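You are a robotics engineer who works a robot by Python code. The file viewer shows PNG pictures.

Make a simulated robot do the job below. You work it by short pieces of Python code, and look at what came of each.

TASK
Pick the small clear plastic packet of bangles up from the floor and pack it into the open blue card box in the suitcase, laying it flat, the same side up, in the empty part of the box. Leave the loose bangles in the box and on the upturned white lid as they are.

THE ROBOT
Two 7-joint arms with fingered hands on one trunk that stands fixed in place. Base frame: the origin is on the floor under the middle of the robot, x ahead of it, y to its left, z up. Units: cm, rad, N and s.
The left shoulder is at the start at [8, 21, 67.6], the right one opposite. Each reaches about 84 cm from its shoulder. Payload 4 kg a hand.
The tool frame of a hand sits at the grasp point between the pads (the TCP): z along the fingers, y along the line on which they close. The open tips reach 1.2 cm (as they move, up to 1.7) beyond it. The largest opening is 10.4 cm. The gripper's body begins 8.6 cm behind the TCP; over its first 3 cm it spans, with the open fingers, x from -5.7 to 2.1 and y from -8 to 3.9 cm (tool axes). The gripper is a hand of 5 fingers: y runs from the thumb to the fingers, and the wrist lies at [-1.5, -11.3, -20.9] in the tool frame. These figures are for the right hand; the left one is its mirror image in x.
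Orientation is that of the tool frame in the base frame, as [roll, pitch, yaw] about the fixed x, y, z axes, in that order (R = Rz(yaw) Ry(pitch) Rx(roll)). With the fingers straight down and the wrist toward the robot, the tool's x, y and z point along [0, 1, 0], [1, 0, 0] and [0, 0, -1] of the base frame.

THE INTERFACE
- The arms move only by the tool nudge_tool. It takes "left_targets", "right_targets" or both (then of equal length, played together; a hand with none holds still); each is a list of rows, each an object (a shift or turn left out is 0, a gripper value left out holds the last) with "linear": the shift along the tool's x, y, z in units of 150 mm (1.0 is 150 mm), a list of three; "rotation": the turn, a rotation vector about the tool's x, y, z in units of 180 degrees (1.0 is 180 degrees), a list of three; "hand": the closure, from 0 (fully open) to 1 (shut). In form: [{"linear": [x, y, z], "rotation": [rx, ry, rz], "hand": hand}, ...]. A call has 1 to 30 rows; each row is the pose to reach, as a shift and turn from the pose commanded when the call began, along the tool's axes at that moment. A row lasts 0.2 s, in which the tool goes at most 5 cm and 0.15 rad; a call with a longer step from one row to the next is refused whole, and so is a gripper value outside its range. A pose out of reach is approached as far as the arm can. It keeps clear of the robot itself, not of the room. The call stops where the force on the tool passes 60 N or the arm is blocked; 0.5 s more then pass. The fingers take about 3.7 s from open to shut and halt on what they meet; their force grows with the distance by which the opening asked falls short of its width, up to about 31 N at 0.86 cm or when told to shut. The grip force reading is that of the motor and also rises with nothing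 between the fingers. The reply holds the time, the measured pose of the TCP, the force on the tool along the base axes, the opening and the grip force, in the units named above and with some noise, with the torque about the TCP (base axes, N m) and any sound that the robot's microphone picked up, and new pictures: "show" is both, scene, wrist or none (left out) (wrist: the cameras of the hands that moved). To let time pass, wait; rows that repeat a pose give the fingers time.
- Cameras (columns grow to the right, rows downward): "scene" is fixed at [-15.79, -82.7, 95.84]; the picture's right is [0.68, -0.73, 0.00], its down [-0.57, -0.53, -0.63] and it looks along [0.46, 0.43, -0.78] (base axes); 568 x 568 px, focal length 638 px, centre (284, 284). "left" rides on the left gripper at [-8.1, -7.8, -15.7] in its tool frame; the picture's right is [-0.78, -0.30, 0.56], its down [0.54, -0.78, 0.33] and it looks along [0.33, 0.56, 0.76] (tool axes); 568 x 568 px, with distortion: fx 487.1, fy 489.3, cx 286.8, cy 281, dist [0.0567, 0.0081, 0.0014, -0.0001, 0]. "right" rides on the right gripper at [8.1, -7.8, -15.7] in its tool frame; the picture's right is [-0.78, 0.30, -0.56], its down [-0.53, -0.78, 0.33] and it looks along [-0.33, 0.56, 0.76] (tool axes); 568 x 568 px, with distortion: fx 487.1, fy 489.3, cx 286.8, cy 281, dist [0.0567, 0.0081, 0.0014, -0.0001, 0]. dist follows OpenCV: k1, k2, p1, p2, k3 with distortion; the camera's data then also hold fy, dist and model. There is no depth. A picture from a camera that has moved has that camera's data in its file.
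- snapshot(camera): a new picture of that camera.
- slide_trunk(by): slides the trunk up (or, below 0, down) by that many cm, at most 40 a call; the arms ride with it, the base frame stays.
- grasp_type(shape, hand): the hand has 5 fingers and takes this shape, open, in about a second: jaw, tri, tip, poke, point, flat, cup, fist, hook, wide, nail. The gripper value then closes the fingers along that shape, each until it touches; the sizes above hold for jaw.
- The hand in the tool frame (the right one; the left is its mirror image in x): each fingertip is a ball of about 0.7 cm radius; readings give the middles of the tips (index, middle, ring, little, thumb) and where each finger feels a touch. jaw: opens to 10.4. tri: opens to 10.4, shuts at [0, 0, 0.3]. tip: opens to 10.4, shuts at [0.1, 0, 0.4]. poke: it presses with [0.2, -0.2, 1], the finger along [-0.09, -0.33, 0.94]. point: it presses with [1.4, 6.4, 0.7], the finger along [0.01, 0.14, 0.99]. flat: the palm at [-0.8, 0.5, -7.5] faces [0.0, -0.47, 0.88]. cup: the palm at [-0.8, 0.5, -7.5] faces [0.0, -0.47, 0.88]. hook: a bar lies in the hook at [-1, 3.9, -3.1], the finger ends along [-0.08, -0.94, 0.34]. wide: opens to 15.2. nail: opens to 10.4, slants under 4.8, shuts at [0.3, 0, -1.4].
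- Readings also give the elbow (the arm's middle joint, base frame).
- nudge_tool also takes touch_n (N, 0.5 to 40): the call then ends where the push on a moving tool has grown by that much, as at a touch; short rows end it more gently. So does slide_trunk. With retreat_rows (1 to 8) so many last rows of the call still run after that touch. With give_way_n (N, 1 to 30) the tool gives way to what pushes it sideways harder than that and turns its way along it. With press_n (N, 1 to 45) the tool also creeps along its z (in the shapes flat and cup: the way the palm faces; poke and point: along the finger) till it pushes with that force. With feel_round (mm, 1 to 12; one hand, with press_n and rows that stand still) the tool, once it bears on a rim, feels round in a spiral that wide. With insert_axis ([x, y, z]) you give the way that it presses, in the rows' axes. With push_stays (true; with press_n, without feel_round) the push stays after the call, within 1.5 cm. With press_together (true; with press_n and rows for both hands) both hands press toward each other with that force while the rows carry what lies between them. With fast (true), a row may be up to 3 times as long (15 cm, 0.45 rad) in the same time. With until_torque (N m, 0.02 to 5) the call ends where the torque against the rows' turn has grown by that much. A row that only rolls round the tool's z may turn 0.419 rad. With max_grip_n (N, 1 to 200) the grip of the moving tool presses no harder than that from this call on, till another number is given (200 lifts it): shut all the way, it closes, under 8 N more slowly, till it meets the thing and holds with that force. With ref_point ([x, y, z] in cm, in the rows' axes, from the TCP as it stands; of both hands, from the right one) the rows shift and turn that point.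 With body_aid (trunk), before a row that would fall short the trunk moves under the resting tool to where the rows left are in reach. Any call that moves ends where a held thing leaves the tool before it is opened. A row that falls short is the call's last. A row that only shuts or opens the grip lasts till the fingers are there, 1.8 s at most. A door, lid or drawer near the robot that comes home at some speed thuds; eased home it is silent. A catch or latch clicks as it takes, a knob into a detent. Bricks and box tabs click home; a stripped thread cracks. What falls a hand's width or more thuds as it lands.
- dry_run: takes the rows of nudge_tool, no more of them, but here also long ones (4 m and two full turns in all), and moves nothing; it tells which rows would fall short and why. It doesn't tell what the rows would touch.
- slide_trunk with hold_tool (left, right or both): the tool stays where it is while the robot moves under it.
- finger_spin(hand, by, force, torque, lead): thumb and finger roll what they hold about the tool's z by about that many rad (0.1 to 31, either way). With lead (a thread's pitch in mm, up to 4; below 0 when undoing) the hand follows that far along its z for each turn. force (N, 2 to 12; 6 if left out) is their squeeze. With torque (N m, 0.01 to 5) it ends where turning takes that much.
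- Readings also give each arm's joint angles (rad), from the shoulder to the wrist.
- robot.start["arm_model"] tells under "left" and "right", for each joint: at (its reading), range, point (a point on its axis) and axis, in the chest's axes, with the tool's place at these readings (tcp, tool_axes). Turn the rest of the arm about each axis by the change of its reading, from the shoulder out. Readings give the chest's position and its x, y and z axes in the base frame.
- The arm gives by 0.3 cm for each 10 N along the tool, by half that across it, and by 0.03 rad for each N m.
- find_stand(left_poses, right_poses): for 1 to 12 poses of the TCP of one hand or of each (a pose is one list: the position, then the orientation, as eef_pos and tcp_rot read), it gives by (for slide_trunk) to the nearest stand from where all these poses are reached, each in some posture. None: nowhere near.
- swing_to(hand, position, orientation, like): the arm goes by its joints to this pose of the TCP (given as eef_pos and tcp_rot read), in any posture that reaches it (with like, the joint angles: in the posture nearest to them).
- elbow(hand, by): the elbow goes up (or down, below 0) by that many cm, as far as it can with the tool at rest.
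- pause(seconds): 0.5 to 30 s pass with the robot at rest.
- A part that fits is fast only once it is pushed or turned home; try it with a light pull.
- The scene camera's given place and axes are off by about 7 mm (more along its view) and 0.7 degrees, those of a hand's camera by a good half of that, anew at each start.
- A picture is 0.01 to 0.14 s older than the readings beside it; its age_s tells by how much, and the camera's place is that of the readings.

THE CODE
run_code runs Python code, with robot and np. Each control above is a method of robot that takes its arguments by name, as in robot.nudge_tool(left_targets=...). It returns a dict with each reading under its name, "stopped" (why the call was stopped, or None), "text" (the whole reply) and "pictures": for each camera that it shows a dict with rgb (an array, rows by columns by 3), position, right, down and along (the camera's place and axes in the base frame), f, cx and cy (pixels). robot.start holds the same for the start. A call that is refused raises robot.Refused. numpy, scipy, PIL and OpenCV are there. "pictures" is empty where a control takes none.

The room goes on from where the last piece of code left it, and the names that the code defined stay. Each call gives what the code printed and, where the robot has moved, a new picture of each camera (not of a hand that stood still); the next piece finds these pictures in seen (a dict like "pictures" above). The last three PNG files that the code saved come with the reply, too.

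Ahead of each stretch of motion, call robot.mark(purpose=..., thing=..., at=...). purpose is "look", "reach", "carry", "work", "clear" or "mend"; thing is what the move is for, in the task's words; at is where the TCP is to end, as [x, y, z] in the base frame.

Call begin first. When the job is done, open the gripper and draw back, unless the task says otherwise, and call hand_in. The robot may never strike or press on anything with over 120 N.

Request:
begin()

```text
The code runs in /workdir/runs/start0.
time_s: 0.0
left_eef_pos: [35.78, -5.26, 38.61]
left_tcp_rot: [-3.14, 0.0, 1.57]
left_force: [-0.6, 0.2, 0.2]
left_wrist_torque: [0.0, 0.02, -0.02]
left_gripper_width: 10.38
left_grasp_force: 0.0
left_shape: jaw
left_fingertips: [[-0.59, 5.76, 0.35], [1.09, 5.82, 0.37], [2.88, 6.0, 0.06], [4.29, 5.6, -1.82], [-0.02, -5.85, 0.23]]
left_joint angles: [-0.784, 0.346, -0.239, 1.932, -0.483, -1.868, 0.785]
left_elbow: [14.38, 15.53, 38.55]
right_eef_pos: [29.92, -36.85, 36.02]
right_tcp_rot: [-3.14, 0.001, 1.569]
right_force: [1.3, 0.3, 1.3]
right_wrist_torque: [0.03, 0.0, -0.03]
right_gripper_width: 10.35
right_grasp_force: 0.1
right_shape: jaw
right_fingertips: [[0.57, 5.68, 0.32], [-1.06, 5.89, 0.44], [-2.87, 5.83, 0.04], [-4.28, 5.7, -1.83], [-0.02, -5.85, 0.16]]
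right_joint angles: [0.522, -0.031, 0.497, 2.231, 0.567, -1.784, -0.773]
right_elbow: [6.04, -18.63, 37.43]
trunk travel left (down, up): [-5.1, 78.9]
chest position: [0.06, -0.06, 67.63]
chest axes: [[1.0, 0.0, -0.0013], [0.0, 1.0, 0.0009], [0.0013, -0.0009, 1.0]]
at 0 s; pictures: scene, right, left
```

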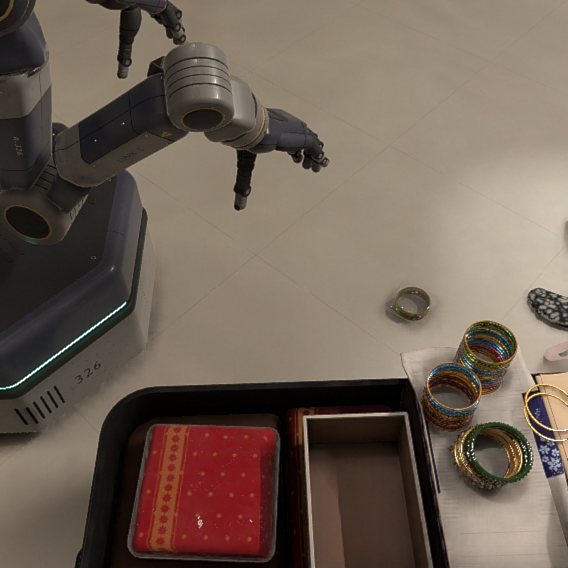

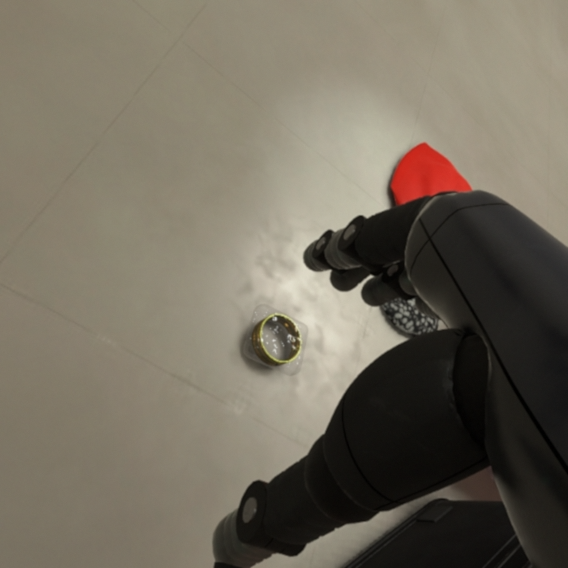

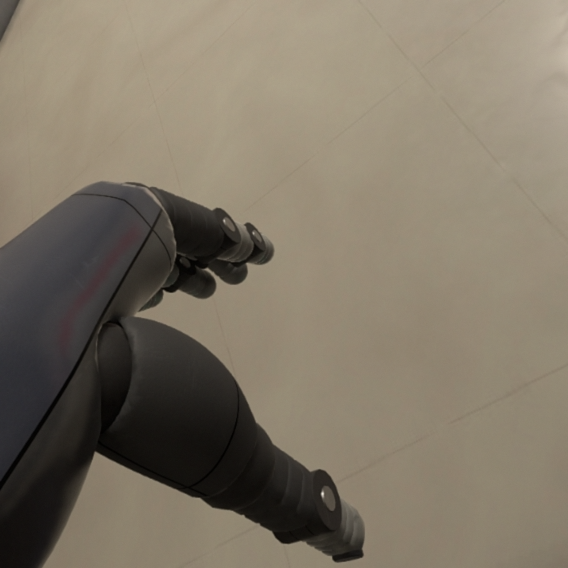

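```python
from PIL import Image
import cv2, json
st=robot.start
print(st.keys())
for k,p in st['pictures'].items():
    print(k,{a:b for a,b in p.items() if a!='rgb'})
def crop(p,box,name,s=4):
    im=Image.fromarray(np.array(p['rgb']).astype('uint8')).crop(box)
    im=im.resize((im.width*s,im.height*s),Image.LANCZOS); im.save(name)
S=st['pictures']['scene'];Rr=st['pictures']['right']
crop(S,(368,260,568,568),'a.png',4)
crop(S,(0,0,568,568),'b.png',2)
crop(Rr,(220,280,340,400),'c.png',8)
print(st['arm_model'])
```

```text
dict_keys(['stopped', 'text', 'time_s', 'left_eef_pos', 'left_tcp_rot', 'left_force', 'left_wrist_torque', 'left_gripper_width', 'left_grasp_force', 'left_shape', 'left_fingertips', 'left_joint angles', 'left_elbow', 'right_eef_pos', 'right_tcp_rot', 'right_force', 'right_wrist_torque', 'right_gripper_width', 'right_grasp_force', 'right_shape', 'right_fingertips', 'right_joint angles', 'right_elbow', 'trunk travel left (down, up)', 'chest position', 'chest axes', 'pictures', 'arm_model'])
scene {'position': array([-15.79, -82.7 ,  95.84]), 'right': array([ 0.6837, -0.7297,  0.    ]), 'down': array([-0.5689, -0.5331, -0.6262]), 'along': array([ 0.457 ,  0.4282, -0.7796]), 'f': 637.8, 'cx': 284.0, 'cy': 284.0, 'age_s': 0.056}
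right {'position': array([ 22.09, -28.74,  51.77]), 'right': array([ 0.2971, -0.7763,  0.556 ]), 'down': array([-0.7771, -0.5349, -0.3318]), 'along': array([ 0.5549, -0.3334, -0.7622]), 'f': 487.1, 'cx': 286.8, 'cy': 281.0, 'fy': 489.3, 'dist': array([ 0.0567,  0.0081,  0.0014, -0.0001,  0.    ]), 'model': 'radial', 'age_s': 0.032}
left {'position': array([ 27.86, -13.51,  54.31]), 'right': array([-0.2968, -0.7761, -0.5564]), 'down': array([-0.7773,  0.5349, -0.3314]), 'along': array([ 0.5548,  0.3342, -0.7619]), 'f': 487.1, 'cx': 286.8, 'cy': 281.0, 'fy': 489.3, 'dist': array([ 0.0567,  0.0081,  0.0014, -0.0001,  0.    ]), 'model': 'radial', 'age_s': 0.053}
{'left': {'at': [-0.78365, 0.34627, -0.23963, 1.93278, -0.48258, -1.86837, 0.78487], 'range': [[-1.8675, 1.8675], [-1.15192, 2.16421], [-2.56563, 2.56563], [0.03491, 2.56563], [-2.86234, 2.86234], [-2.00713, 2.00713], [-3.00197, 3.00197]], 'point': [[7.9, 21.07, 7.0], [7.91, 21.06, 0.0], [10.09, 18.9, -8.46], [14.2, 15.47, -28.86], [16.89, 10.02, -21.17], [24.29, -3.75, -8.07], [28.51, -3.76, -13.65]], 'axis': [[-0.0013, 0.0009, 1.0], [-0.7059, -0.7083, -0.0003], [-0.2416, 0.2404, 0.9401], [-0.8438, -0.5305, -0.0812], [-0.3627, 0.6751, -0.6424], [-0.5638, -0.7078, -0.4256], [-0.6031, 0.0008, 0.7977]], 'slides': [False, False, False, False, False, False, False], 'tcp': [35.67, -5.27, -28.97], 'tool_axes': [[0.0001, 1.0, -0.0009], [1.0, -0.0001, 0.0016], [0.0016, -0.0009, -1.0]]}, 'right': {'at': [0.52185, -0.03107, 0.49724, 2.22983, 0.56636, -1.7846, -0.77336], 'range': [[-1.8675, 1.8675], [-1.15192, 2.16421], [-2.56563, 2.56563], [0.03491, 2.56563], [-2.86234, 2.86234], [-2.00713, 2.00713], [-3.00197, 3.00197]], 'point': [[7.9, -20.93, 7.04], [7.91, -20.94, 0.04], [7.68, -20.81, -8.96], [6.1, -18.8, -29.9], [9.62, -24.33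, -22.61], [18.39, -38.24, -10.54], [22.61, -38.25, -16.12]], 'axis': [[0.0013, -0.0009, -1.0], [-0.4985, -0.8669, 0.0001], [-0.0256, 0.0146, -0.9996], [-0.8515, -0.5241, 0.0142], [0.4297, -0.6822, 0.5916], [-0.5574, -0.7159, -0.4206], [0.6031, -0.0009, -0.7977]], 'slides': [False, False, False, False, False, False, False], 'tcp': [29.77, -36.77, -31.44], 'tool_axes': [[0.0002, 1.0, -0.001], [1.0, -0.0002, 0.0016], [0.0016, -0.001, -1.0]]}}
at 0 s; pictures: a.png, b.png, c.png
```

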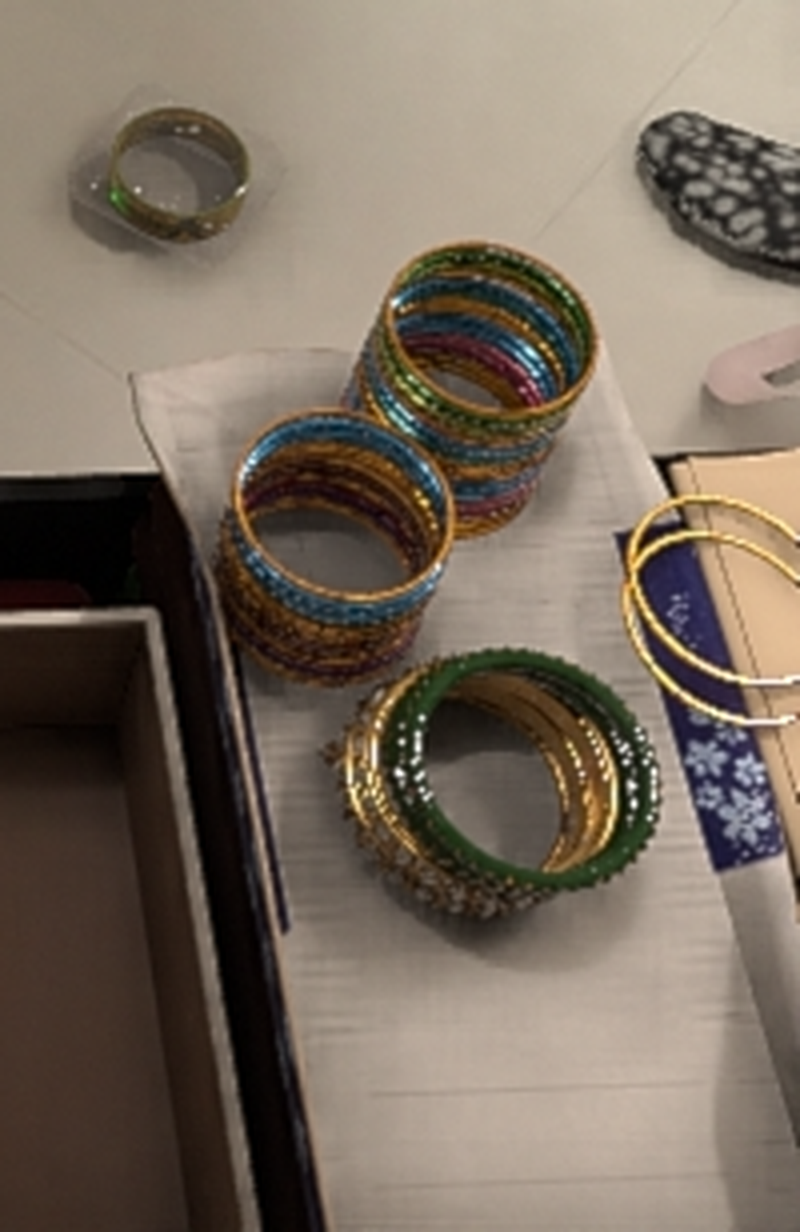

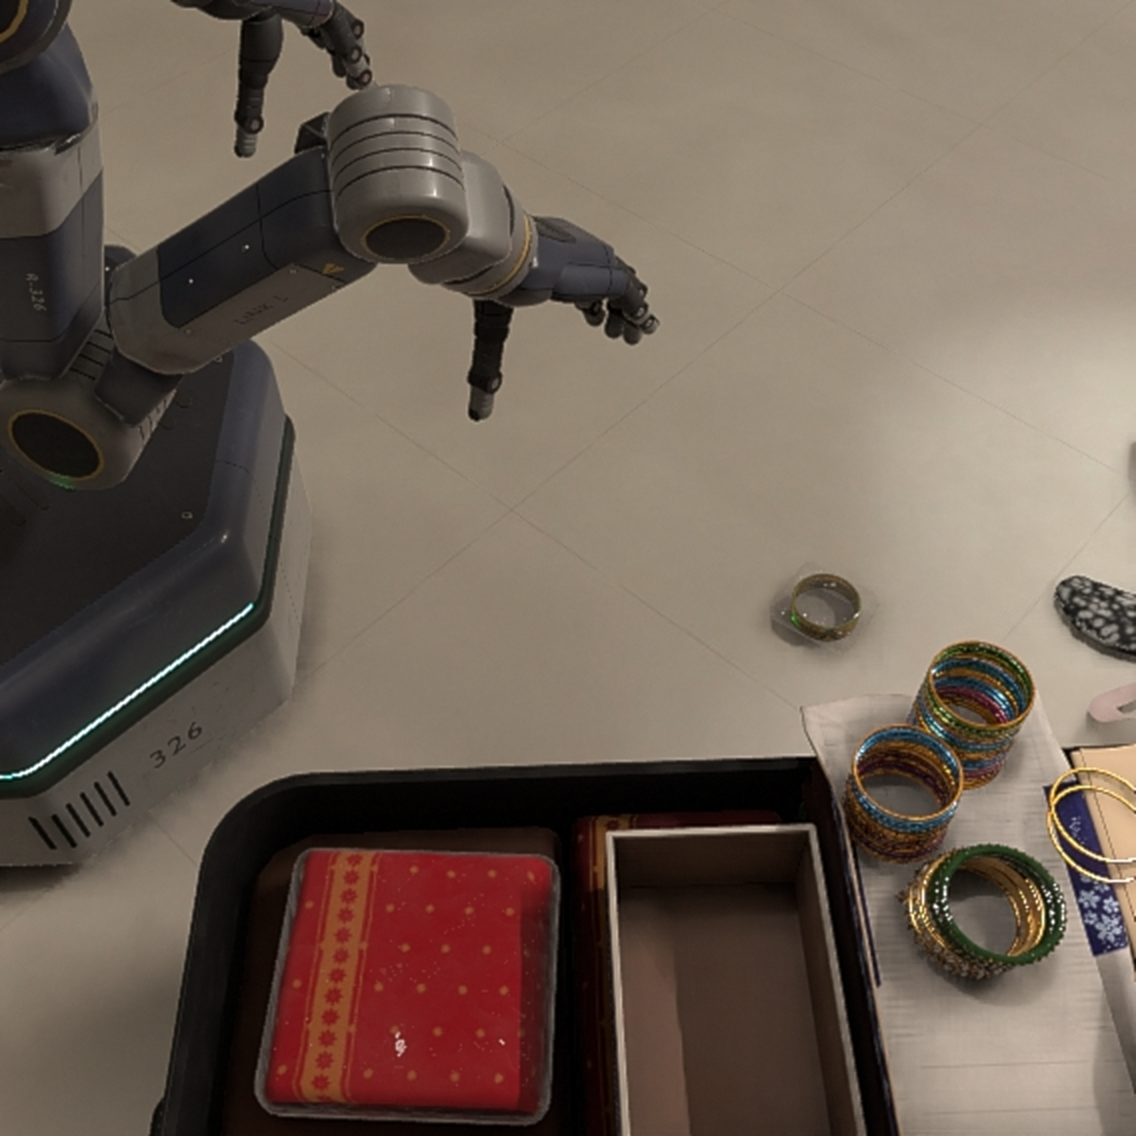

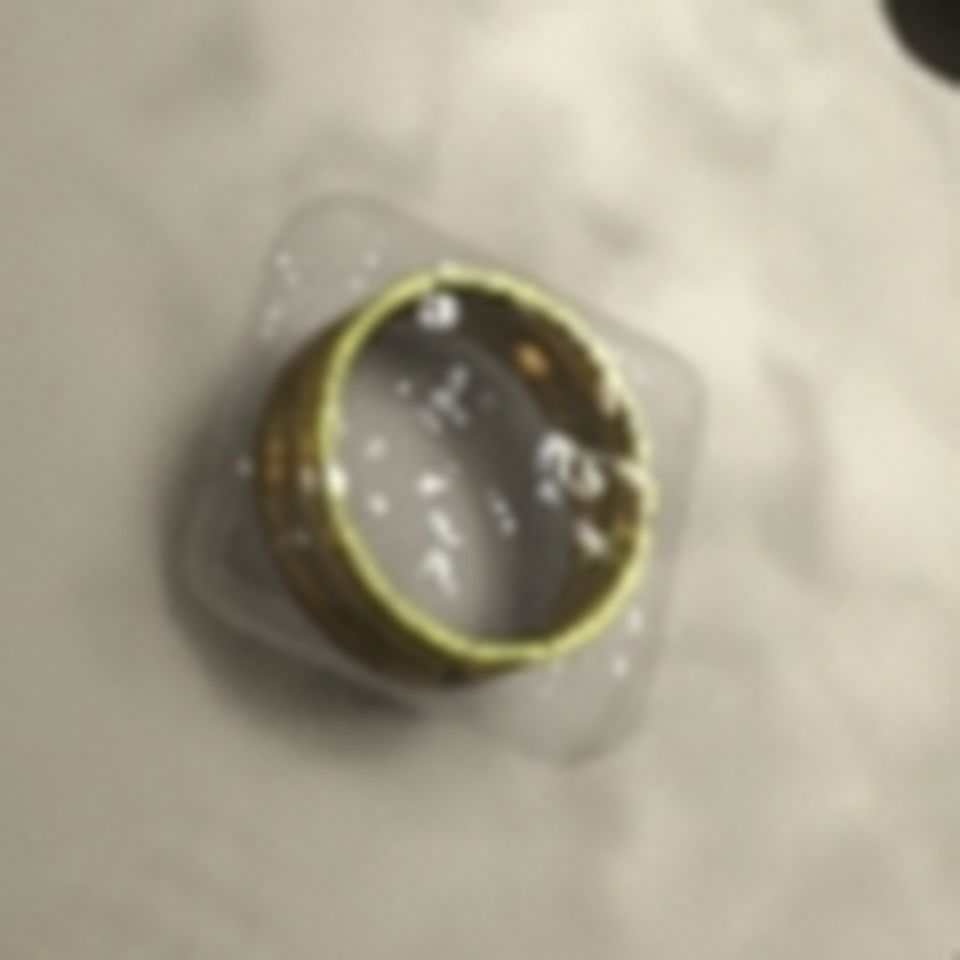

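```python
def ray(p,u,v):
    fx=p['f'];fy=p.get('fy',fx)
    if 'dist' in p:
        K=np.array([[fx,0,p['cx']],[0,fy,p['cy']],[0,0,1.]])
        x,y=cv2.undistortPoints(np.array([[[u,v]]],float),K,np.array(p['dist'],float))[0,0]
    else: x=(u-p['cx'])/fx;y=(v-p['cy'])/fy
    d=np.array(p['along'])+x*np.array(p['right'])+y*np.array(p['down'])
    return np.array(p['position'],float),d/np.linalg.norm(d)
def onz(p,u,v,z):
    o,d=ray(p,u,v);return o+d*(z-o[2])/d[2]
def tri(*obs):
    A=np.zeros((3,3));b=np.zeros(3);rs=[ray(*o) for o in obs]
    for o,d in rs:
        M=np.eye(3)-np.outer(d,d);A+=M;b+=M@o
    x=np.linalg.solve(A,b)
    return x,[round(float(np.linalg.norm(np.cross(x-o,d))),2) for o,d in rs]
def proj(p,X):
    X=np.atleast_2d(np.array(X,float))-p['position']
    c=np.stack([X@p['right'],X@p['down'],X@p['along']],1)
    fx=p['f'];fy=p.get('fy',fx)
    K=np.array([[fx,0,p['cx']],[0,fy,p['cy']],[0,0,1.]])
    return cv2.projectPoints(c,np.zeros(3),np.zeros(3),K,np.array(p.get('dist',np.zeros(5)),float))[0][:,0]
np.set_printoptions(precision=2,suppress=True)
# top ring centre
print(tri((S,368+180/4,260+163/4),(Rr,220+487/8,280+463/8)))
for z in (0,1.2,2.4):
    print(z)
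    for c in [(335,180),(715,360),(610,790),(165,590)]:
        print(' R',onz(Rr,220+c[0]/8,280+c[1]/8,z))
    for c in [(143,80),(290,158),(212,270),(62,185)]:
        print(' S',onz(S,368+c[0]/4,260+c[1]/4,z))
for z in (10,15,20,25):
    print(z,[onz(S,u,v,z) for u,v in [(401,353),(518,345),(450,567),(568,545),(500,530)]])
crop(S,(380,270,450,340),'a.png',12)
crop(S,(400,420,568,568),'b.png',6)
```

```text
(array([ 50.28, -51.94,   3.93]), [0.77, 0.77])
0
 R [ 54.6  -49.13  -0.  ]
 R [ 55.79 -56.94   0.  ]
 R [ 47.79 -57.55   0.  ]
 R [ 46.75 -49.07   0.  ]
 S [ 56.98 -46.31   0.  ]
 S [ 57.88 -54.22   0.  ]
 S [ 50.07 -55.3    0.  ]
 S [ 49.24 -47.33   0.  ]
1.2
 R [ 53.84 -48.66   1.2 ]
 R [ 55.01 -56.29   1.2 ]
 R [ 47.2  -56.88   1.2 ]
 R [ 46.18 -48.6    1.2 ]
 S [ 56.07 -46.76   1.2 ]
 S [ 56.96 -54.58   1.2 ]
 S [ 49.24 -55.64   1.2 ]
 S [ 48.43 -47.77   1.2 ]
2.4
 R [ 53.09 -48.19   2.4 ]
 R [ 54.23 -55.63   2.4 ]
 R [ 46.6  -56.21   2.4 ]
 R [ 45.61 -48.13   2.4 ]
 S [ 55.16 -47.22   2.4 ]
 S [ 56.03 -54.93   2.4 ]
 S [ 48.42 -55.99   2.4 ]
 S [ 47.61 -48.22   2.4 ]
10 [array([ 36.98, -58.72,  10.  ]), array([ 51.02, -71.5 ,  10.  ]), array([ 15.26, -82.56,  10.  ]), array([ 28.02, -92.22,  10.  ]), array([ 23.65, -84.76,  10.  ])]
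15 [array([ 33.9 , -60.12,  15.  ]), array([ 47.13, -72.16,  15.  ]), array([ 13.45, -82.57,  15.  ]), array([ 25.47, -91.67,  15.  ]), array([ 21.35, -84.64,  15.  ])]
20 [array([ 30.83, -61.52,  20.  ]), array([ 43.24, -72.81,  20.  ]), array([ 11.64, -82.58,  20.  ]), array([ 22.91, -91.11,  20.  ]), array([ 19.05, -84.52,  20.  ])]
25 [array([ 27.76, -62.91,  25.  ]), array([ 39.35, -73.46,  25.  ]), array([  9.84, -82.58,  25.  ]), array([ 20.36, -90.56,  25.  ]), array([ 16.75, -84.4 ,  25.  ])]
at 0 s; pictures: a.png, b.png
```

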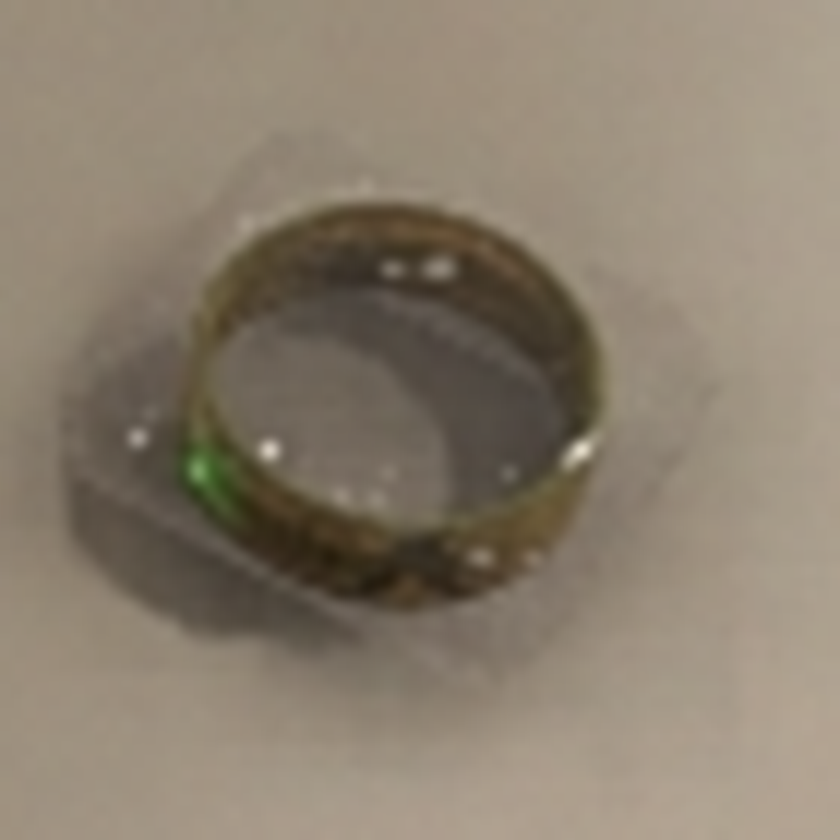

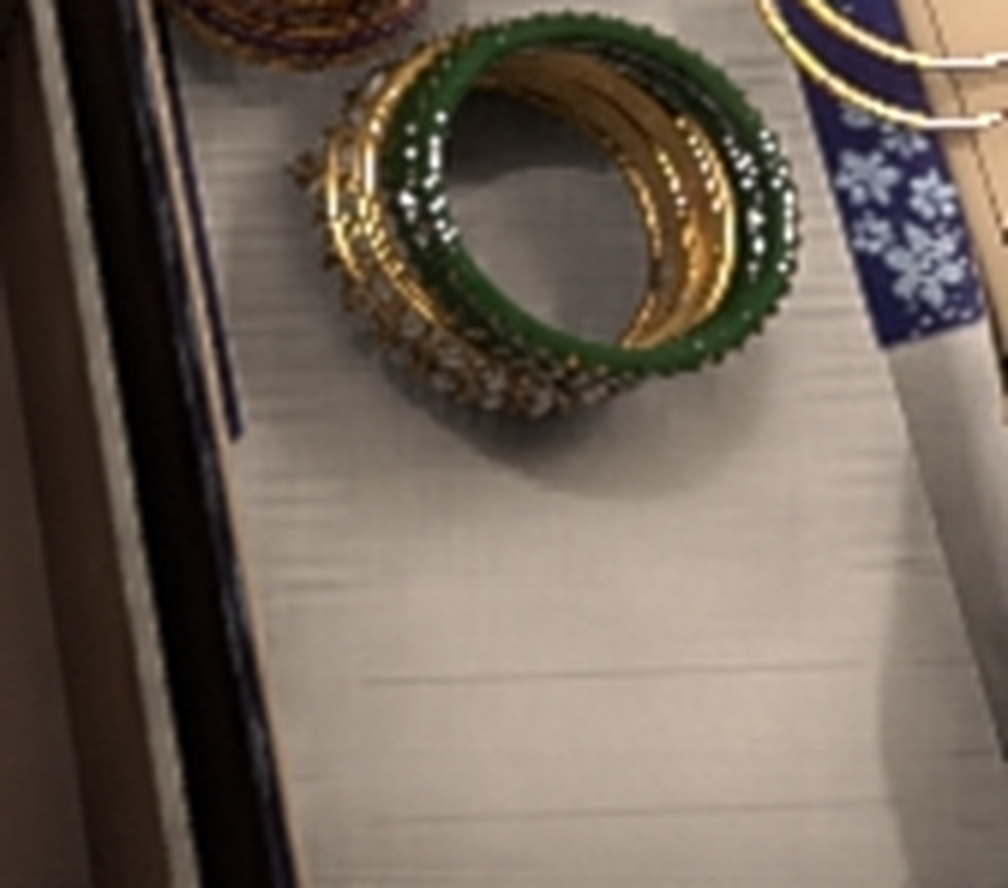

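```python
from scipy.spatial.transform import Rotation as Ro, Slerp
R0=np.array([[0,1,0],[1,0,0],[0,0,-1.]]).T
def Rt(yaw,tx=0,ty=0):
    # yaw of tool y (deg); tx: lean about tool x; ty: lean about tool y
    return Ro.from_euler('z',yaw,degrees=True).as_matrix()@R0@Ro.from_euler('y',ty,degrees=True).as_matrix()@Ro.from_euler('x',tx,degrees=True).as_matrix()
def rpy(R): return Ro.from_matrix(R).as_euler('xyz').tolist()
def pose(p,R): return [float(a) for a in p]+rpy(R)
for yaw in (6,-39,-84):
  for tx,ty in ((0,0),(-8,0),(0,10),(0,-10)):
    r=robot.find_stand(right_poses=[pose([50.8,-52.2,1.3],Rt(yaw,tx,ty))])
    print(yaw,tx,ty,Rt(yaw,tx,ty)[:,2],r['text'][:200])
def cam(p,R):
    c=dict(Rr); c['position']=np.array(p)+R@[8.1,-7.8,-15.7]
    Rs=Ro.from_euler('xyz',st['right_tcp_rot']).as_matrix()
    for k in('right','down','along'): c[k]=R@Rs.T@Rr[k]
    return c
handmask=cv2.GaussianBlur(np.array(Rr['rgb']).astype('uint8'),(9,9),0).max(2)<75
def virt(c,z=15):
    uv=np.array([[u,v] for u in(100,460) for v in(100,460)],np.float32)
    X=np.array([onz(c,u,v,z) for u,v in uv]); s=proj(S,X).astype(np.float32)
    H=cv2.getPerspectiveTransform(s,uv)
    im=cv2.warpPerspective(np.array(S['rgb']).astype('uint8'),H,(568,568),borderValue=(60,90,120))
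    im[handmask]=im[handmask]//3
    q=proj(c,[50.8,-52.2,1.2])[0]; cv2.circle(im,(int(q[0]),int(q[1])),30,(0,255,0),2)
    return im
ims=[virt(cam(p,Rt(y,0,ty))) for p,y,ty in [([44,-48,36],-84,0),([48,-50,32],-84,10),([40,-48,38],-60,0),([46,-54,36],-84,0)]]
Image.fromarray(np.vstack([np.hstack(ims[:2]),np.hstack(ims[2:])])).save('a.png')
```

```text
6 0 0 [ 0.  0. -1.] by: None
6 -8 0 [ 0.14  0.01 -0.99] by: None
6 0 10 [-0.02  0.17 -0.98] by: None
6 0 -10 [ 0.02 -0.17 -0.98] by: None
-39 0 0 [ 0.  0. -1.] by: None
-39 -8 0 [ 0.11 -0.09 -0.99] by: None
-39 0 10 [ 0.11  0.13 -0.98] by: None
-39 0 -10 [-0.11 -0.13 -0.98] by: None
-84 0 0 [ 0.  0. -1.] by: None
-84 -8 0 [ 0.01 -0.14 -0.99] by: None
-84 0 10 [ 0.17  0.02 -0.98] by: None
-84 0 -10 [-0.17 -0.02 -0.98] by: None
at 0 s; pictures: scene, a.png
```

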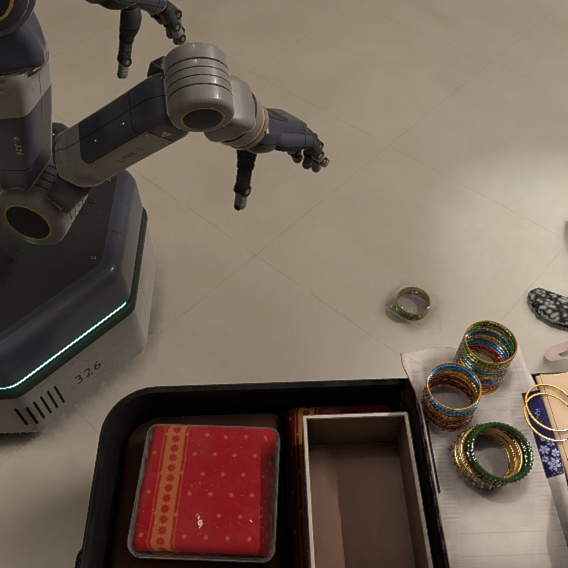

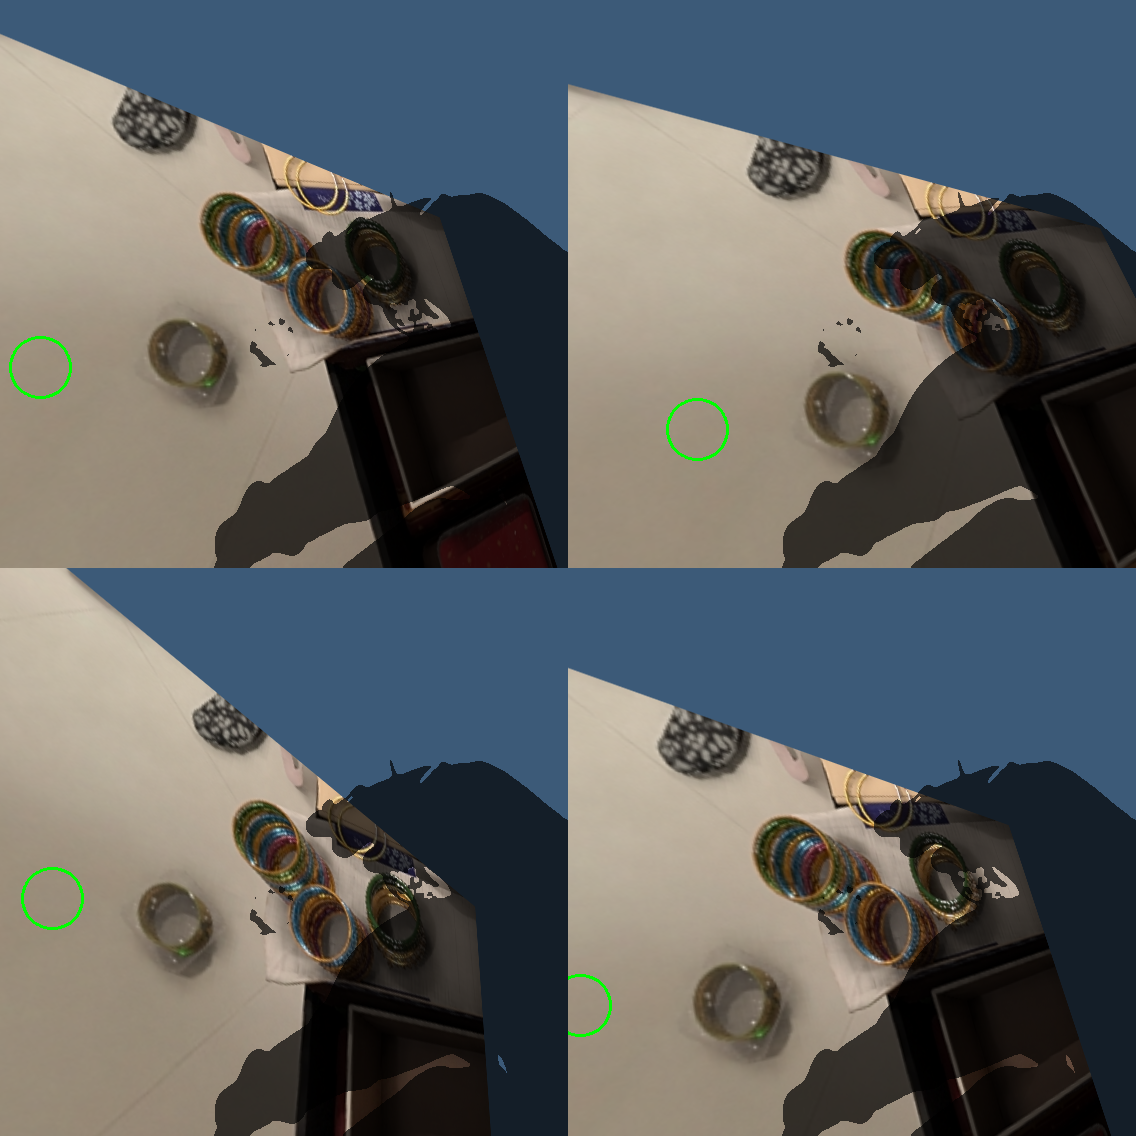

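```python
from scipy.optimize import least_squares
am=st['arm_model']['right']
q0=np.array(am['at']);lo,hi=np.array(am['range']).T
def fk(q,cz=67.63):
    R=np.eye(3);t=np.zeros(3);pts=[]
    for i in range(7):
        a=np.array(am['axis'][i]);a/=np.linalg.norm(a);p=np.array(am['point'][i])
        pts.append(R@p+t)
        Ri=Ro.from_rotvec(a*(q[i]-q0[i])).as_matrix()
        t=t+R@(p-Ri@p);R=R@Ri
    c=np.array([0.06,-0.06,cz]);C=np.array(st['chest axes']).T
    return C@(R@np.array(am['tcp'])+t)+c,C@R@np.array(am['tool_axes']).T,np.array(pts)@C.T+c
def ik(p,R,q,cz):
    def f(x):
        a,B,_=fk(x,cz);return np.r_[a-p,30*Ro.from_matrix(B@R.T).as_rotvec(),0.05*(x-q)]
    s=least_squares(f,np.clip(q,lo+.03,hi-.03),bounds=(lo+.02,hi-.02));return s.x,np.linalg.norm(s.fun[:6])
print(fk(q0)[:2])
print(robot.find_stand(right_poses=[list(st['right_eef_pos'])+list(st['right_tcp_rot'])])['text'])
for yaw in (6,-39,-84):
  for tx,ty in ((0,0),(-15,0),(-25,0),(-10,15),(-10,-15),(0,20),(0,-20),(0,30),(0,-30)):
    R=Rt(yaw,tx,ty);p=np.array([50.8,-52.2,1.3])
    w=p+R@[-1.5,-11.3,-20.9]
    q,e=ik(p,R,q0,62.6)
    r=robot.find_stand(right_poses=[pose(p,R)])
    print(yaw,tx,ty,round(np.linalg.norm(w-[8,-21,62.6]),1),q,round(e,2),r['text'][:200])
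```

```text
(array([ 29.79, -36.8 ,  36.12]), array([[ 0.,  1.,  0.],
       [ 1., -0., -0.],
       [-0.,  0., -1.]]))
by: 0.0
6 0 0 61.5 [ 0.8   0.82  0.48  0.05  0.45 -0.64 -1.61] 1.46 by: None
6 -15 0 61.9 [ 0.87  0.76  0.7   0.05  0.68 -0.74 -2.06] 1.83 by: None
6 -25 0 63.2 [ 0.92  0.71  0.84  0.05  0.77 -0.85 -2.28] 2.93 by: None
6 -10 15 65.2 [ 0.89  0.81  0.7   0.05  0.46 -0.85 -1.7 ] 4.53 by: None
6 -10 -15 59.0 [ 0.71  0.64  0.59  0.26  0.83 -0.57 -2.15] 0.0 by: None
6 0 20 67.1 [ 0.86  0.85  0.65  0.05  0.28 -0.9  -1.45] 5.99 by: None
6 0 -20 58.0 [ 0.62  0.59  0.33  0.4   0.56 -0.42 -1.63] 0.0 by: None
6 0 30 70.3 [ 0.89  0.86  0.73  0.05  0.22 -1.   -1.38] 8.47 by: None
6 0 -30 57.3 [ 0.59  0.49  0.16  0.49  0.59 -0.23 -1.58] 0.0 by: None
-39 0 0 58.0 [ 0.53  0.61  0.44  0.4  -0.2  -0.35 -0.13] 0.0 by: None
-39 -15 0 57.3 [ 0.53  0.46  0.32  0.49  0.62 -0.04 -0.82] 0.0 by: None
-39 -25 0 58.0 [ 0.68  0.42 -0.09  0.4   0.24  0.26 -0.15] 0.0 by: None
-39 -10 15 58.1 [ 0.59  0.56  0.66  0.39  0.88 -0.35 -1.25] 0.0 by: None
-39 -10 -15 57.7 [ 0.56  0.52 -0.12  0.44 -1.08 -0.34  1.06] 0.0 by: None
-39 0 20 59.5 [ 0.76  0.72  0.55  0.16  0.6  -0.45 -0.97] 0.0 by: None
-39 0 -20 59.1 [ 0.53  0.69 -0.28  0.24 -0.75 -0.52  0.89] 0.0 by: None
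-39 0 30 61.2 [ 0.86  0.75  0.68  0.05  0.67 -0.56 -1.13] 1.16 by: None
-39 0 -30 60.6 [ 0.43  0.77 -0.59  0.05 -0.69 -0.62  1.11] 0.65 by: None
-84 0 0 60.4 [ 0.48  0.81 -0.41  0.05 -0.52 -0.7   1.68] 0.47 by: None
-84 -15 0 61.1 [ 0.39  0.74 -0.6   0.05 -0.74 -0.81  2.09] 1.13 by: None
-84 -25 0 62.6 [ 0.35  0.7  -0.67  0.05 -0.86 -0.92  2.28] 2.41 by: None
-84 -10 15 58.6 [ 0.54  0.58 -0.35  0.32 -1.   -0.63  2.15] 0.0 by: None
-84 -10 -15 64.0 [ 0.38  0.8  -0.41  0.05 -0.7  -0.92  1.72] 3.53 by: None
-84 0 20 57.5 [ 0.49  0.52  0.21  0.46 -0.9  -0.41  1.61] 0.0 by: None
-84 0 -20 65.6 [ 0.41  0.85 -0.25  0.05 -0.63 -0.96  1.48] 4.85 by: None
-84 0 30 57.2 [ 0.23  0.64  1.5   0.49  0.46 -0.04 -0.69] 0.0 by: None
-84 0 -30 68.8 [ 0.38  0.86 -0.19  0.05 -0.7  -1.07  1.4 ] 7.32 by: None
at 0 s; pictures: scene
```

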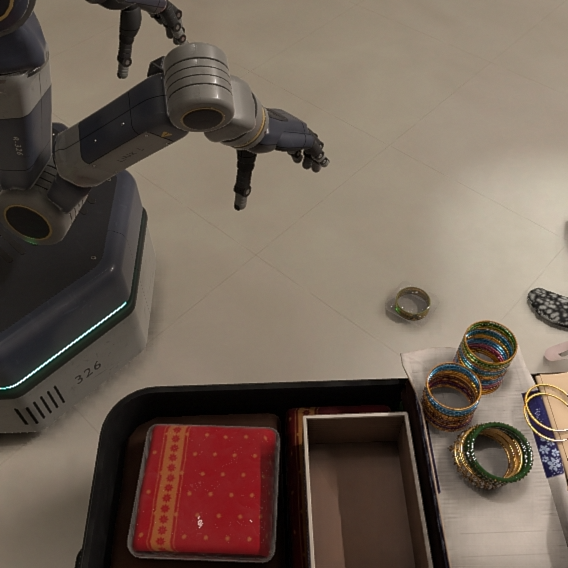

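```python
cur={'p':np.array(st['right_eef_pos'],float),'R':Ro.from_euler('xyz',st['right_tcp_rot']).as_matrix()}
def row(p,R,hand=None):
    d={'linear':(cur['R'].T@(np.array(p)-cur['p'])/15).tolist(),'rotation':(Ro.from_matrix(cur['R'].T@R).as_rotvec()/np.pi).tolist()}
    if hand is not None:d['hand']=float(hand)
    return d
for yaw,tx,ty in ((-39,0,0),(-39,-10,0),(-84,0,20),(6,0,-20),(-84,0,0)):
    R=Rt(yaw,tx,ty)
    r=robot.dry_run(right_targets=[row([50.8,-52.2,z],R) for z in (20,10,8,6.3,5,3,1.3)])
    print(yaw,tx,ty,r['text'])
for z in (2,3,4,5,6,7,8,10):
    print(z,robot.find_stand(right_poses=[pose([50.8,-52.2,z],Rt(-39))])['text'])
```

```text
-39 0 0 right hand would fall short: row 7 (row 7: joint 4 at its end (1 is at the shoulder); short by 1.8 cm and 0.0 rad; the last pose is in reach with the trunk moved by -5.0 cm; with body_aid the robot looks for a place from which the rows are in reach)
right fingertips at the last pose, as now bent (base frame): [[55.7, -55.3, 1.1], [54.7, -56.6, 1.0], [53.6, -58.0, 1.4], [52.5, -59.0, 3.3], [46.2, -48.4, 1.2]]
-39 -10 0 right hand would fall short: row 7 (row 7: joint 4 at its end (1 is at the shoulder); short by 1.0 cm and 0.0 rad; the last pose is in reach with the trunk moved by -5.0 cm; with body_aid the robot looks for a place from which the rows are in reach)
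right fingertips at the last pose, as now bent (base frame): [[55.6, -55.2, 2.1], [54.7, -56.6, 2.0], [53.5, -57.9, 2.4], [52.2, -58.8, 4.2], [46.3, -48.5, 0.2]]
-84 0 20 right hand would fall short: row 7 (row 7: joint 4 at its end (1 is at the shoulder); short by 1.3 cm and 0.0 rad; the last pose is in reach with the trunk moved by -5.0 cm; with body_aid the robot looks for a place from which the rows are in reach)
right fingertips at the last pose, as now bent (base frame): [[52.1, -57.8, 1.3], [50.5, -58.0, 0.6], [48.8, -58.2, 0.4], [46.7, -58.3, 1.7], [50.2, -46.2, 1.2]]
6 0 -20 right hand would fall short: row 7 (row 7: joint 4 at its end (1 is at the shoulder); short by 1.9 cm and 0.0 rad; the last pose is in reach with the trunk moved by -5.0 cm; with body_aid the robot looks for a place from which the rows are in reach)
right fingertips at the last pose, as now bent (base frame): [[56.5, -51.0, 0.9], [56.8, -52.6, 1.4], [56.9, -54.1, 2.4], [56.8, -54.9, 4.6], [44.9, -52.8, 1.2]]
-84 0 0 right hand would fall short: row 5, 6, 7 (row 5: joint 4 at its end (1 is at the shoulder); short by 1.3 cm and 0.0 rad; no clear posture reaches the last pose from here; with body_aid the robot looks for a place from which the rows are in reach)
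right fingertips at the last pose, as now bent (base frame): [[52.0, -57.8, 1.1], [50.3, -58.1, 1.0], [48.6, -58.2, 1.4], [47.1, -58.2, 3.3], [50.2, -46.2, 1.2]]
2 by: None
3 by: None
4 by: None
5 by: None
6 by: None
7 by: None
8 by: 0.0
10 by: 0.0
at 0 s; pictures: scene
```

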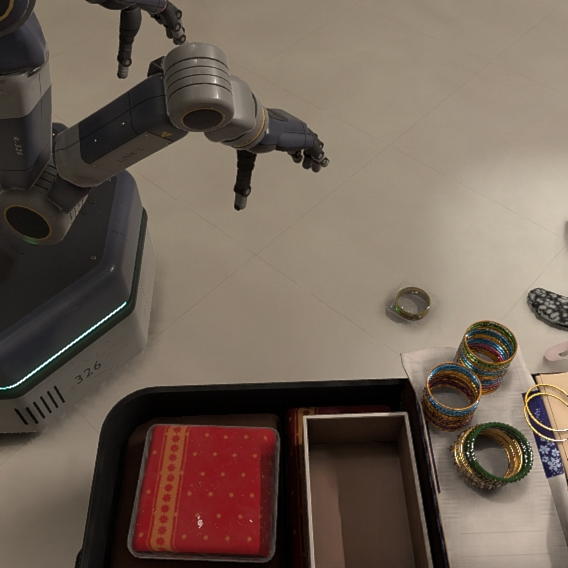

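```python
ims=[virt(cam(p,Rt(y,0,ty)),24) for p,y,ty in [([44,-47,31],-82,12),([48,-50,28],-82,12),([42,-46,33],-82,5),([48,-50,20],-82,12)]]
Image.fromarray(np.vstack([np.hstack(ims[:2]),np.hstack(ims[2:])])).save('a.png')
for ty in (8,10,12,15):
    print(ty,ik(np.array([50.8,-52.2,1.3]),Rt(-82,0,ty),q0,62.6))
for u,v,z in [(453,386,31),(490,343,31),(500,452,29),(401,353,25),(518,345,25),(130,388,22),(568,372,22)]: print(onz(S,u,v,z))
```

```text
8 (array([ 0.53,  0.65, -0.12,  0.3 , -0.74, -0.61,  1.6 ]), np.float64(0.00198447759267786))
10 (array([ 0.53,  0.62, -0.05,  0.34, -0.77, -0.58,  1.59]), np.float64(0.0018963166854715481))
12 (array([ 0.53,  0.6 ,  0.01,  0.38, -0.8 , -0.54,  1.57]), np.float64(0.0018659666324238832))
15 (array([ 0.51,  0.56,  0.1 ,  0.42, -0.83, -0.49,  1.55]), np.float64(0.0019028559064935271))
[ 24.54 -71.67  31.  ]
[ 32.61 -71.61  31.  ]
[ 22.33 -79.82  29.  ]
[ 27.76 -62.91  25.  ]
[ 39.35 -73.46  25.  ]
[  0.89 -39.36  22.  ]
[ 42.44 -80.17  22.  ]
at 0 s; pictures: a.png
```

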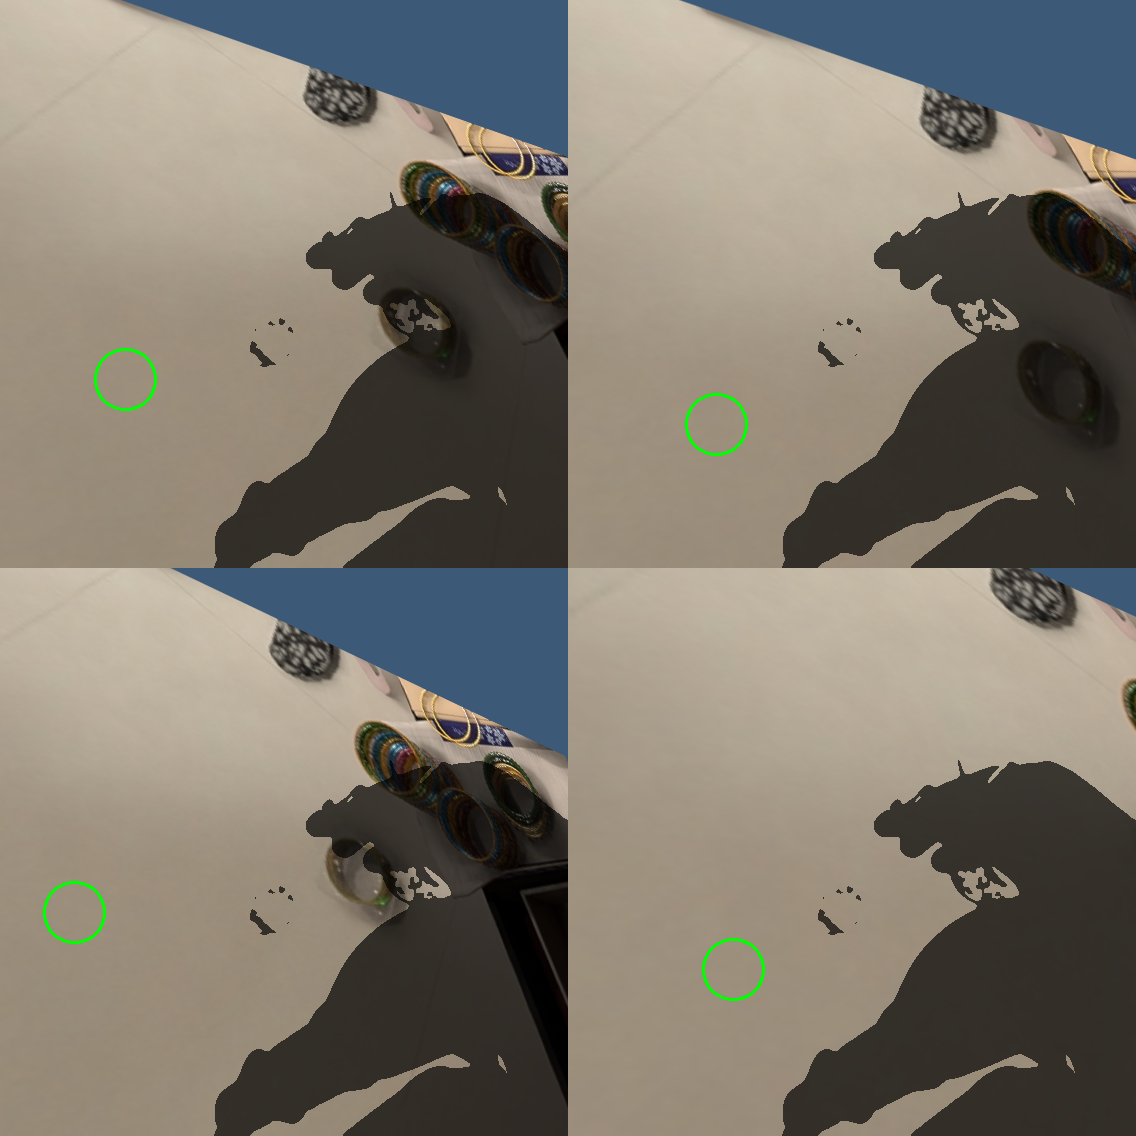

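```python
from scipy.interpolate import CubicSpline
def path(wps,hand=None,vmax=3.5,wmax=0.13,n=None):
    # smooth path through waypoints [(p,R),...] from the commanded pose
    P=np.array([cur['p']]+[np.array(w[0],float) for w in wps]);Rs=Ro.from_matrix([cur['R']]+[w[1] for w in wps])
    d=np.maximum(np.linalg.norm(np.diff(P,axis=0),axis=1)/vmax,(Rs[:-1].inv()*Rs[1:]).magnitude()/wmax)+1e-6
    s=np.r_[0,np.cumsum(d)]
    from scipy.interpolate import PchipInterpolator
    f=PchipInterpolator(s,P);sl=Slerp(s,Rs)
    n=n or int(np.ceil(s[-1]))+2
    w=np.ones(n)
    if n>=5:w[[0,-1]]=.35;w[[1,-2]]=.7
    t=np.minimum(np.cumsum(w)/w.sum()*s[-1],s[-1])
    return [row(f(x),sl(x).as_matrix(),hand) for x in t]
def show(r):
    for k in r:
        if k.startswith('right') or k in('stopped','time_s','chest position','trunk travel left (down, up)') or 'sound' in k: print(k,r[k])
def go(wps,hand=None,vmax=3.5,wmax=0.13,n=None,**kw):
    rows=path(wps,hand,vmax,wmax,n)
    r=robot.nudge_tool(right_targets=rows,**kw)
    if r['stopped'] or np.linalg.norm(np.array(r['right_eef_pos'])-wps[-1][0])>0.6:
        cur['p']=np.array(r['right_eef_pos'],float);cur['R']=Ro.from_euler('xyz',r['right_tcp_rot']).as_matrix()
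    else: cur['p']=np.array(wps[-1][0],float);cur['R']=wps[-1][1]
    print('\n'.join(l for l in r['text'].split('\n') if not l.startswith('left')));return r
wp=[([41,-46,36],Rt(-82,0,5))]
d=robot.dry_run(right_targets=path(wp));print(d['text'])
if 'fall short' not in d['text'] or 'no row' in d['text']:
    robot.mark(purpose='reach',thing='packet of bangles',at=[41,-46,36])
    r=go(wp)
```

```text
every row is in reach
right fingertips at the last pose, as now bent (base frame): [[42.4, -51.6, 35.8], [40.7, -51.9, 35.6], [39.0, -52.2, 35.8], [37.3, -52.2, 37.6], [40.1, -40.1, 35.9]]
time_s: 3.8
right_eef_pos: [40.97, -46.07, 35.86]
right_tcp_rot: [-3.14, -0.086, 0.143]
right_force: [-0.2, -0.1, -0.4]
right_wrist_torque: [-0.01, 0.0, 0.01]
right_gripper_width: 10.35
right_grasp_force: 0.0
right_shape: jaw
right_fingertips: [[0.57, 5.68, 0.32], [-1.06, 5.89, 0.44], [-2.87, 5.83, 0.04], [-4.28, 5.7, -1.83], [-0.02, -5.85, 0.16]]
right_joint angles: [0.244, 0.33, 0.271, 1.84, -0.532, -1.644, 0.752]
right_elbow: [15.58, -22.32, 38.85]
right joints allow a turn about the tool's z of: [2.793, -4.363]
trunk travel left (down, up): [-5.1, 78.9]
chest position: [0.09, -0.07, 67.63]
chest axes: [[1.0, 0.0, -0.0018], [0.0, 1.0, 0.001], [0.0018, -0.001, 1.0]]
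at 4 s; pictures: scene, right
```

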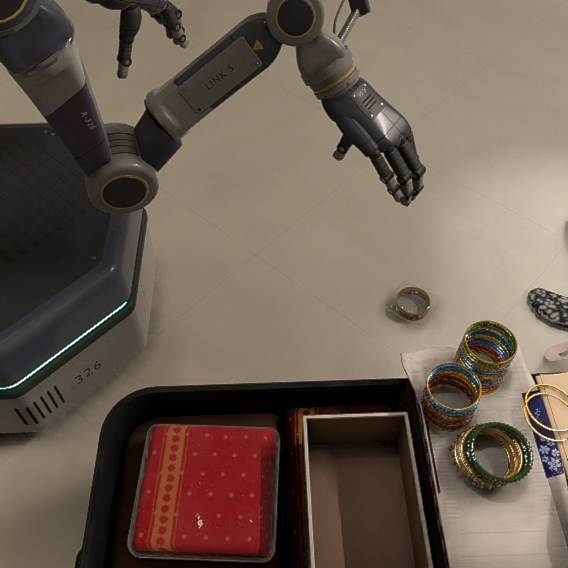

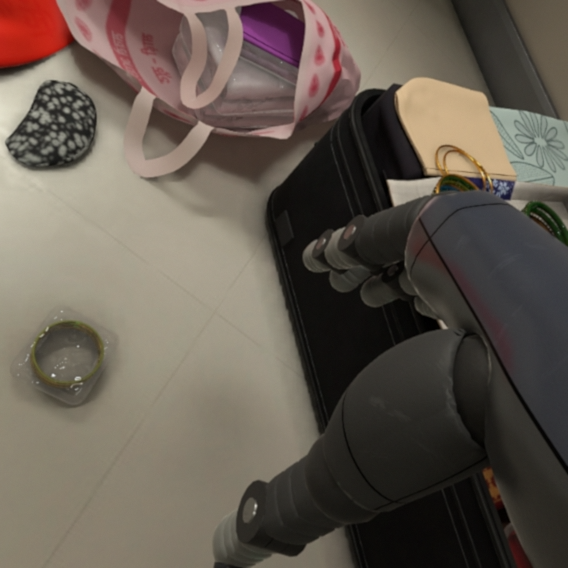

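```python
R1=seen['right'];S1=seen['scene']
crop(R1,(370,70,568,268),'a.png',5)
crop(R1,(0,290,130,420),'b.png',8)
ims=[np.array(robot.snapshot(camera='scene')['pictures']['scene']['rgb'],float) for _ in range(8)]
Sm=dict(S1);Sm['rgb']=np.mean(ims,0)
G=dict(Sm);G['rgb']=255*(Sm['rgb']/255)**0.6
crop(G,(270,310,568,568),'c.png',4)
```

```text
at 4 s; pictures: a.png, b.png, c.png
```

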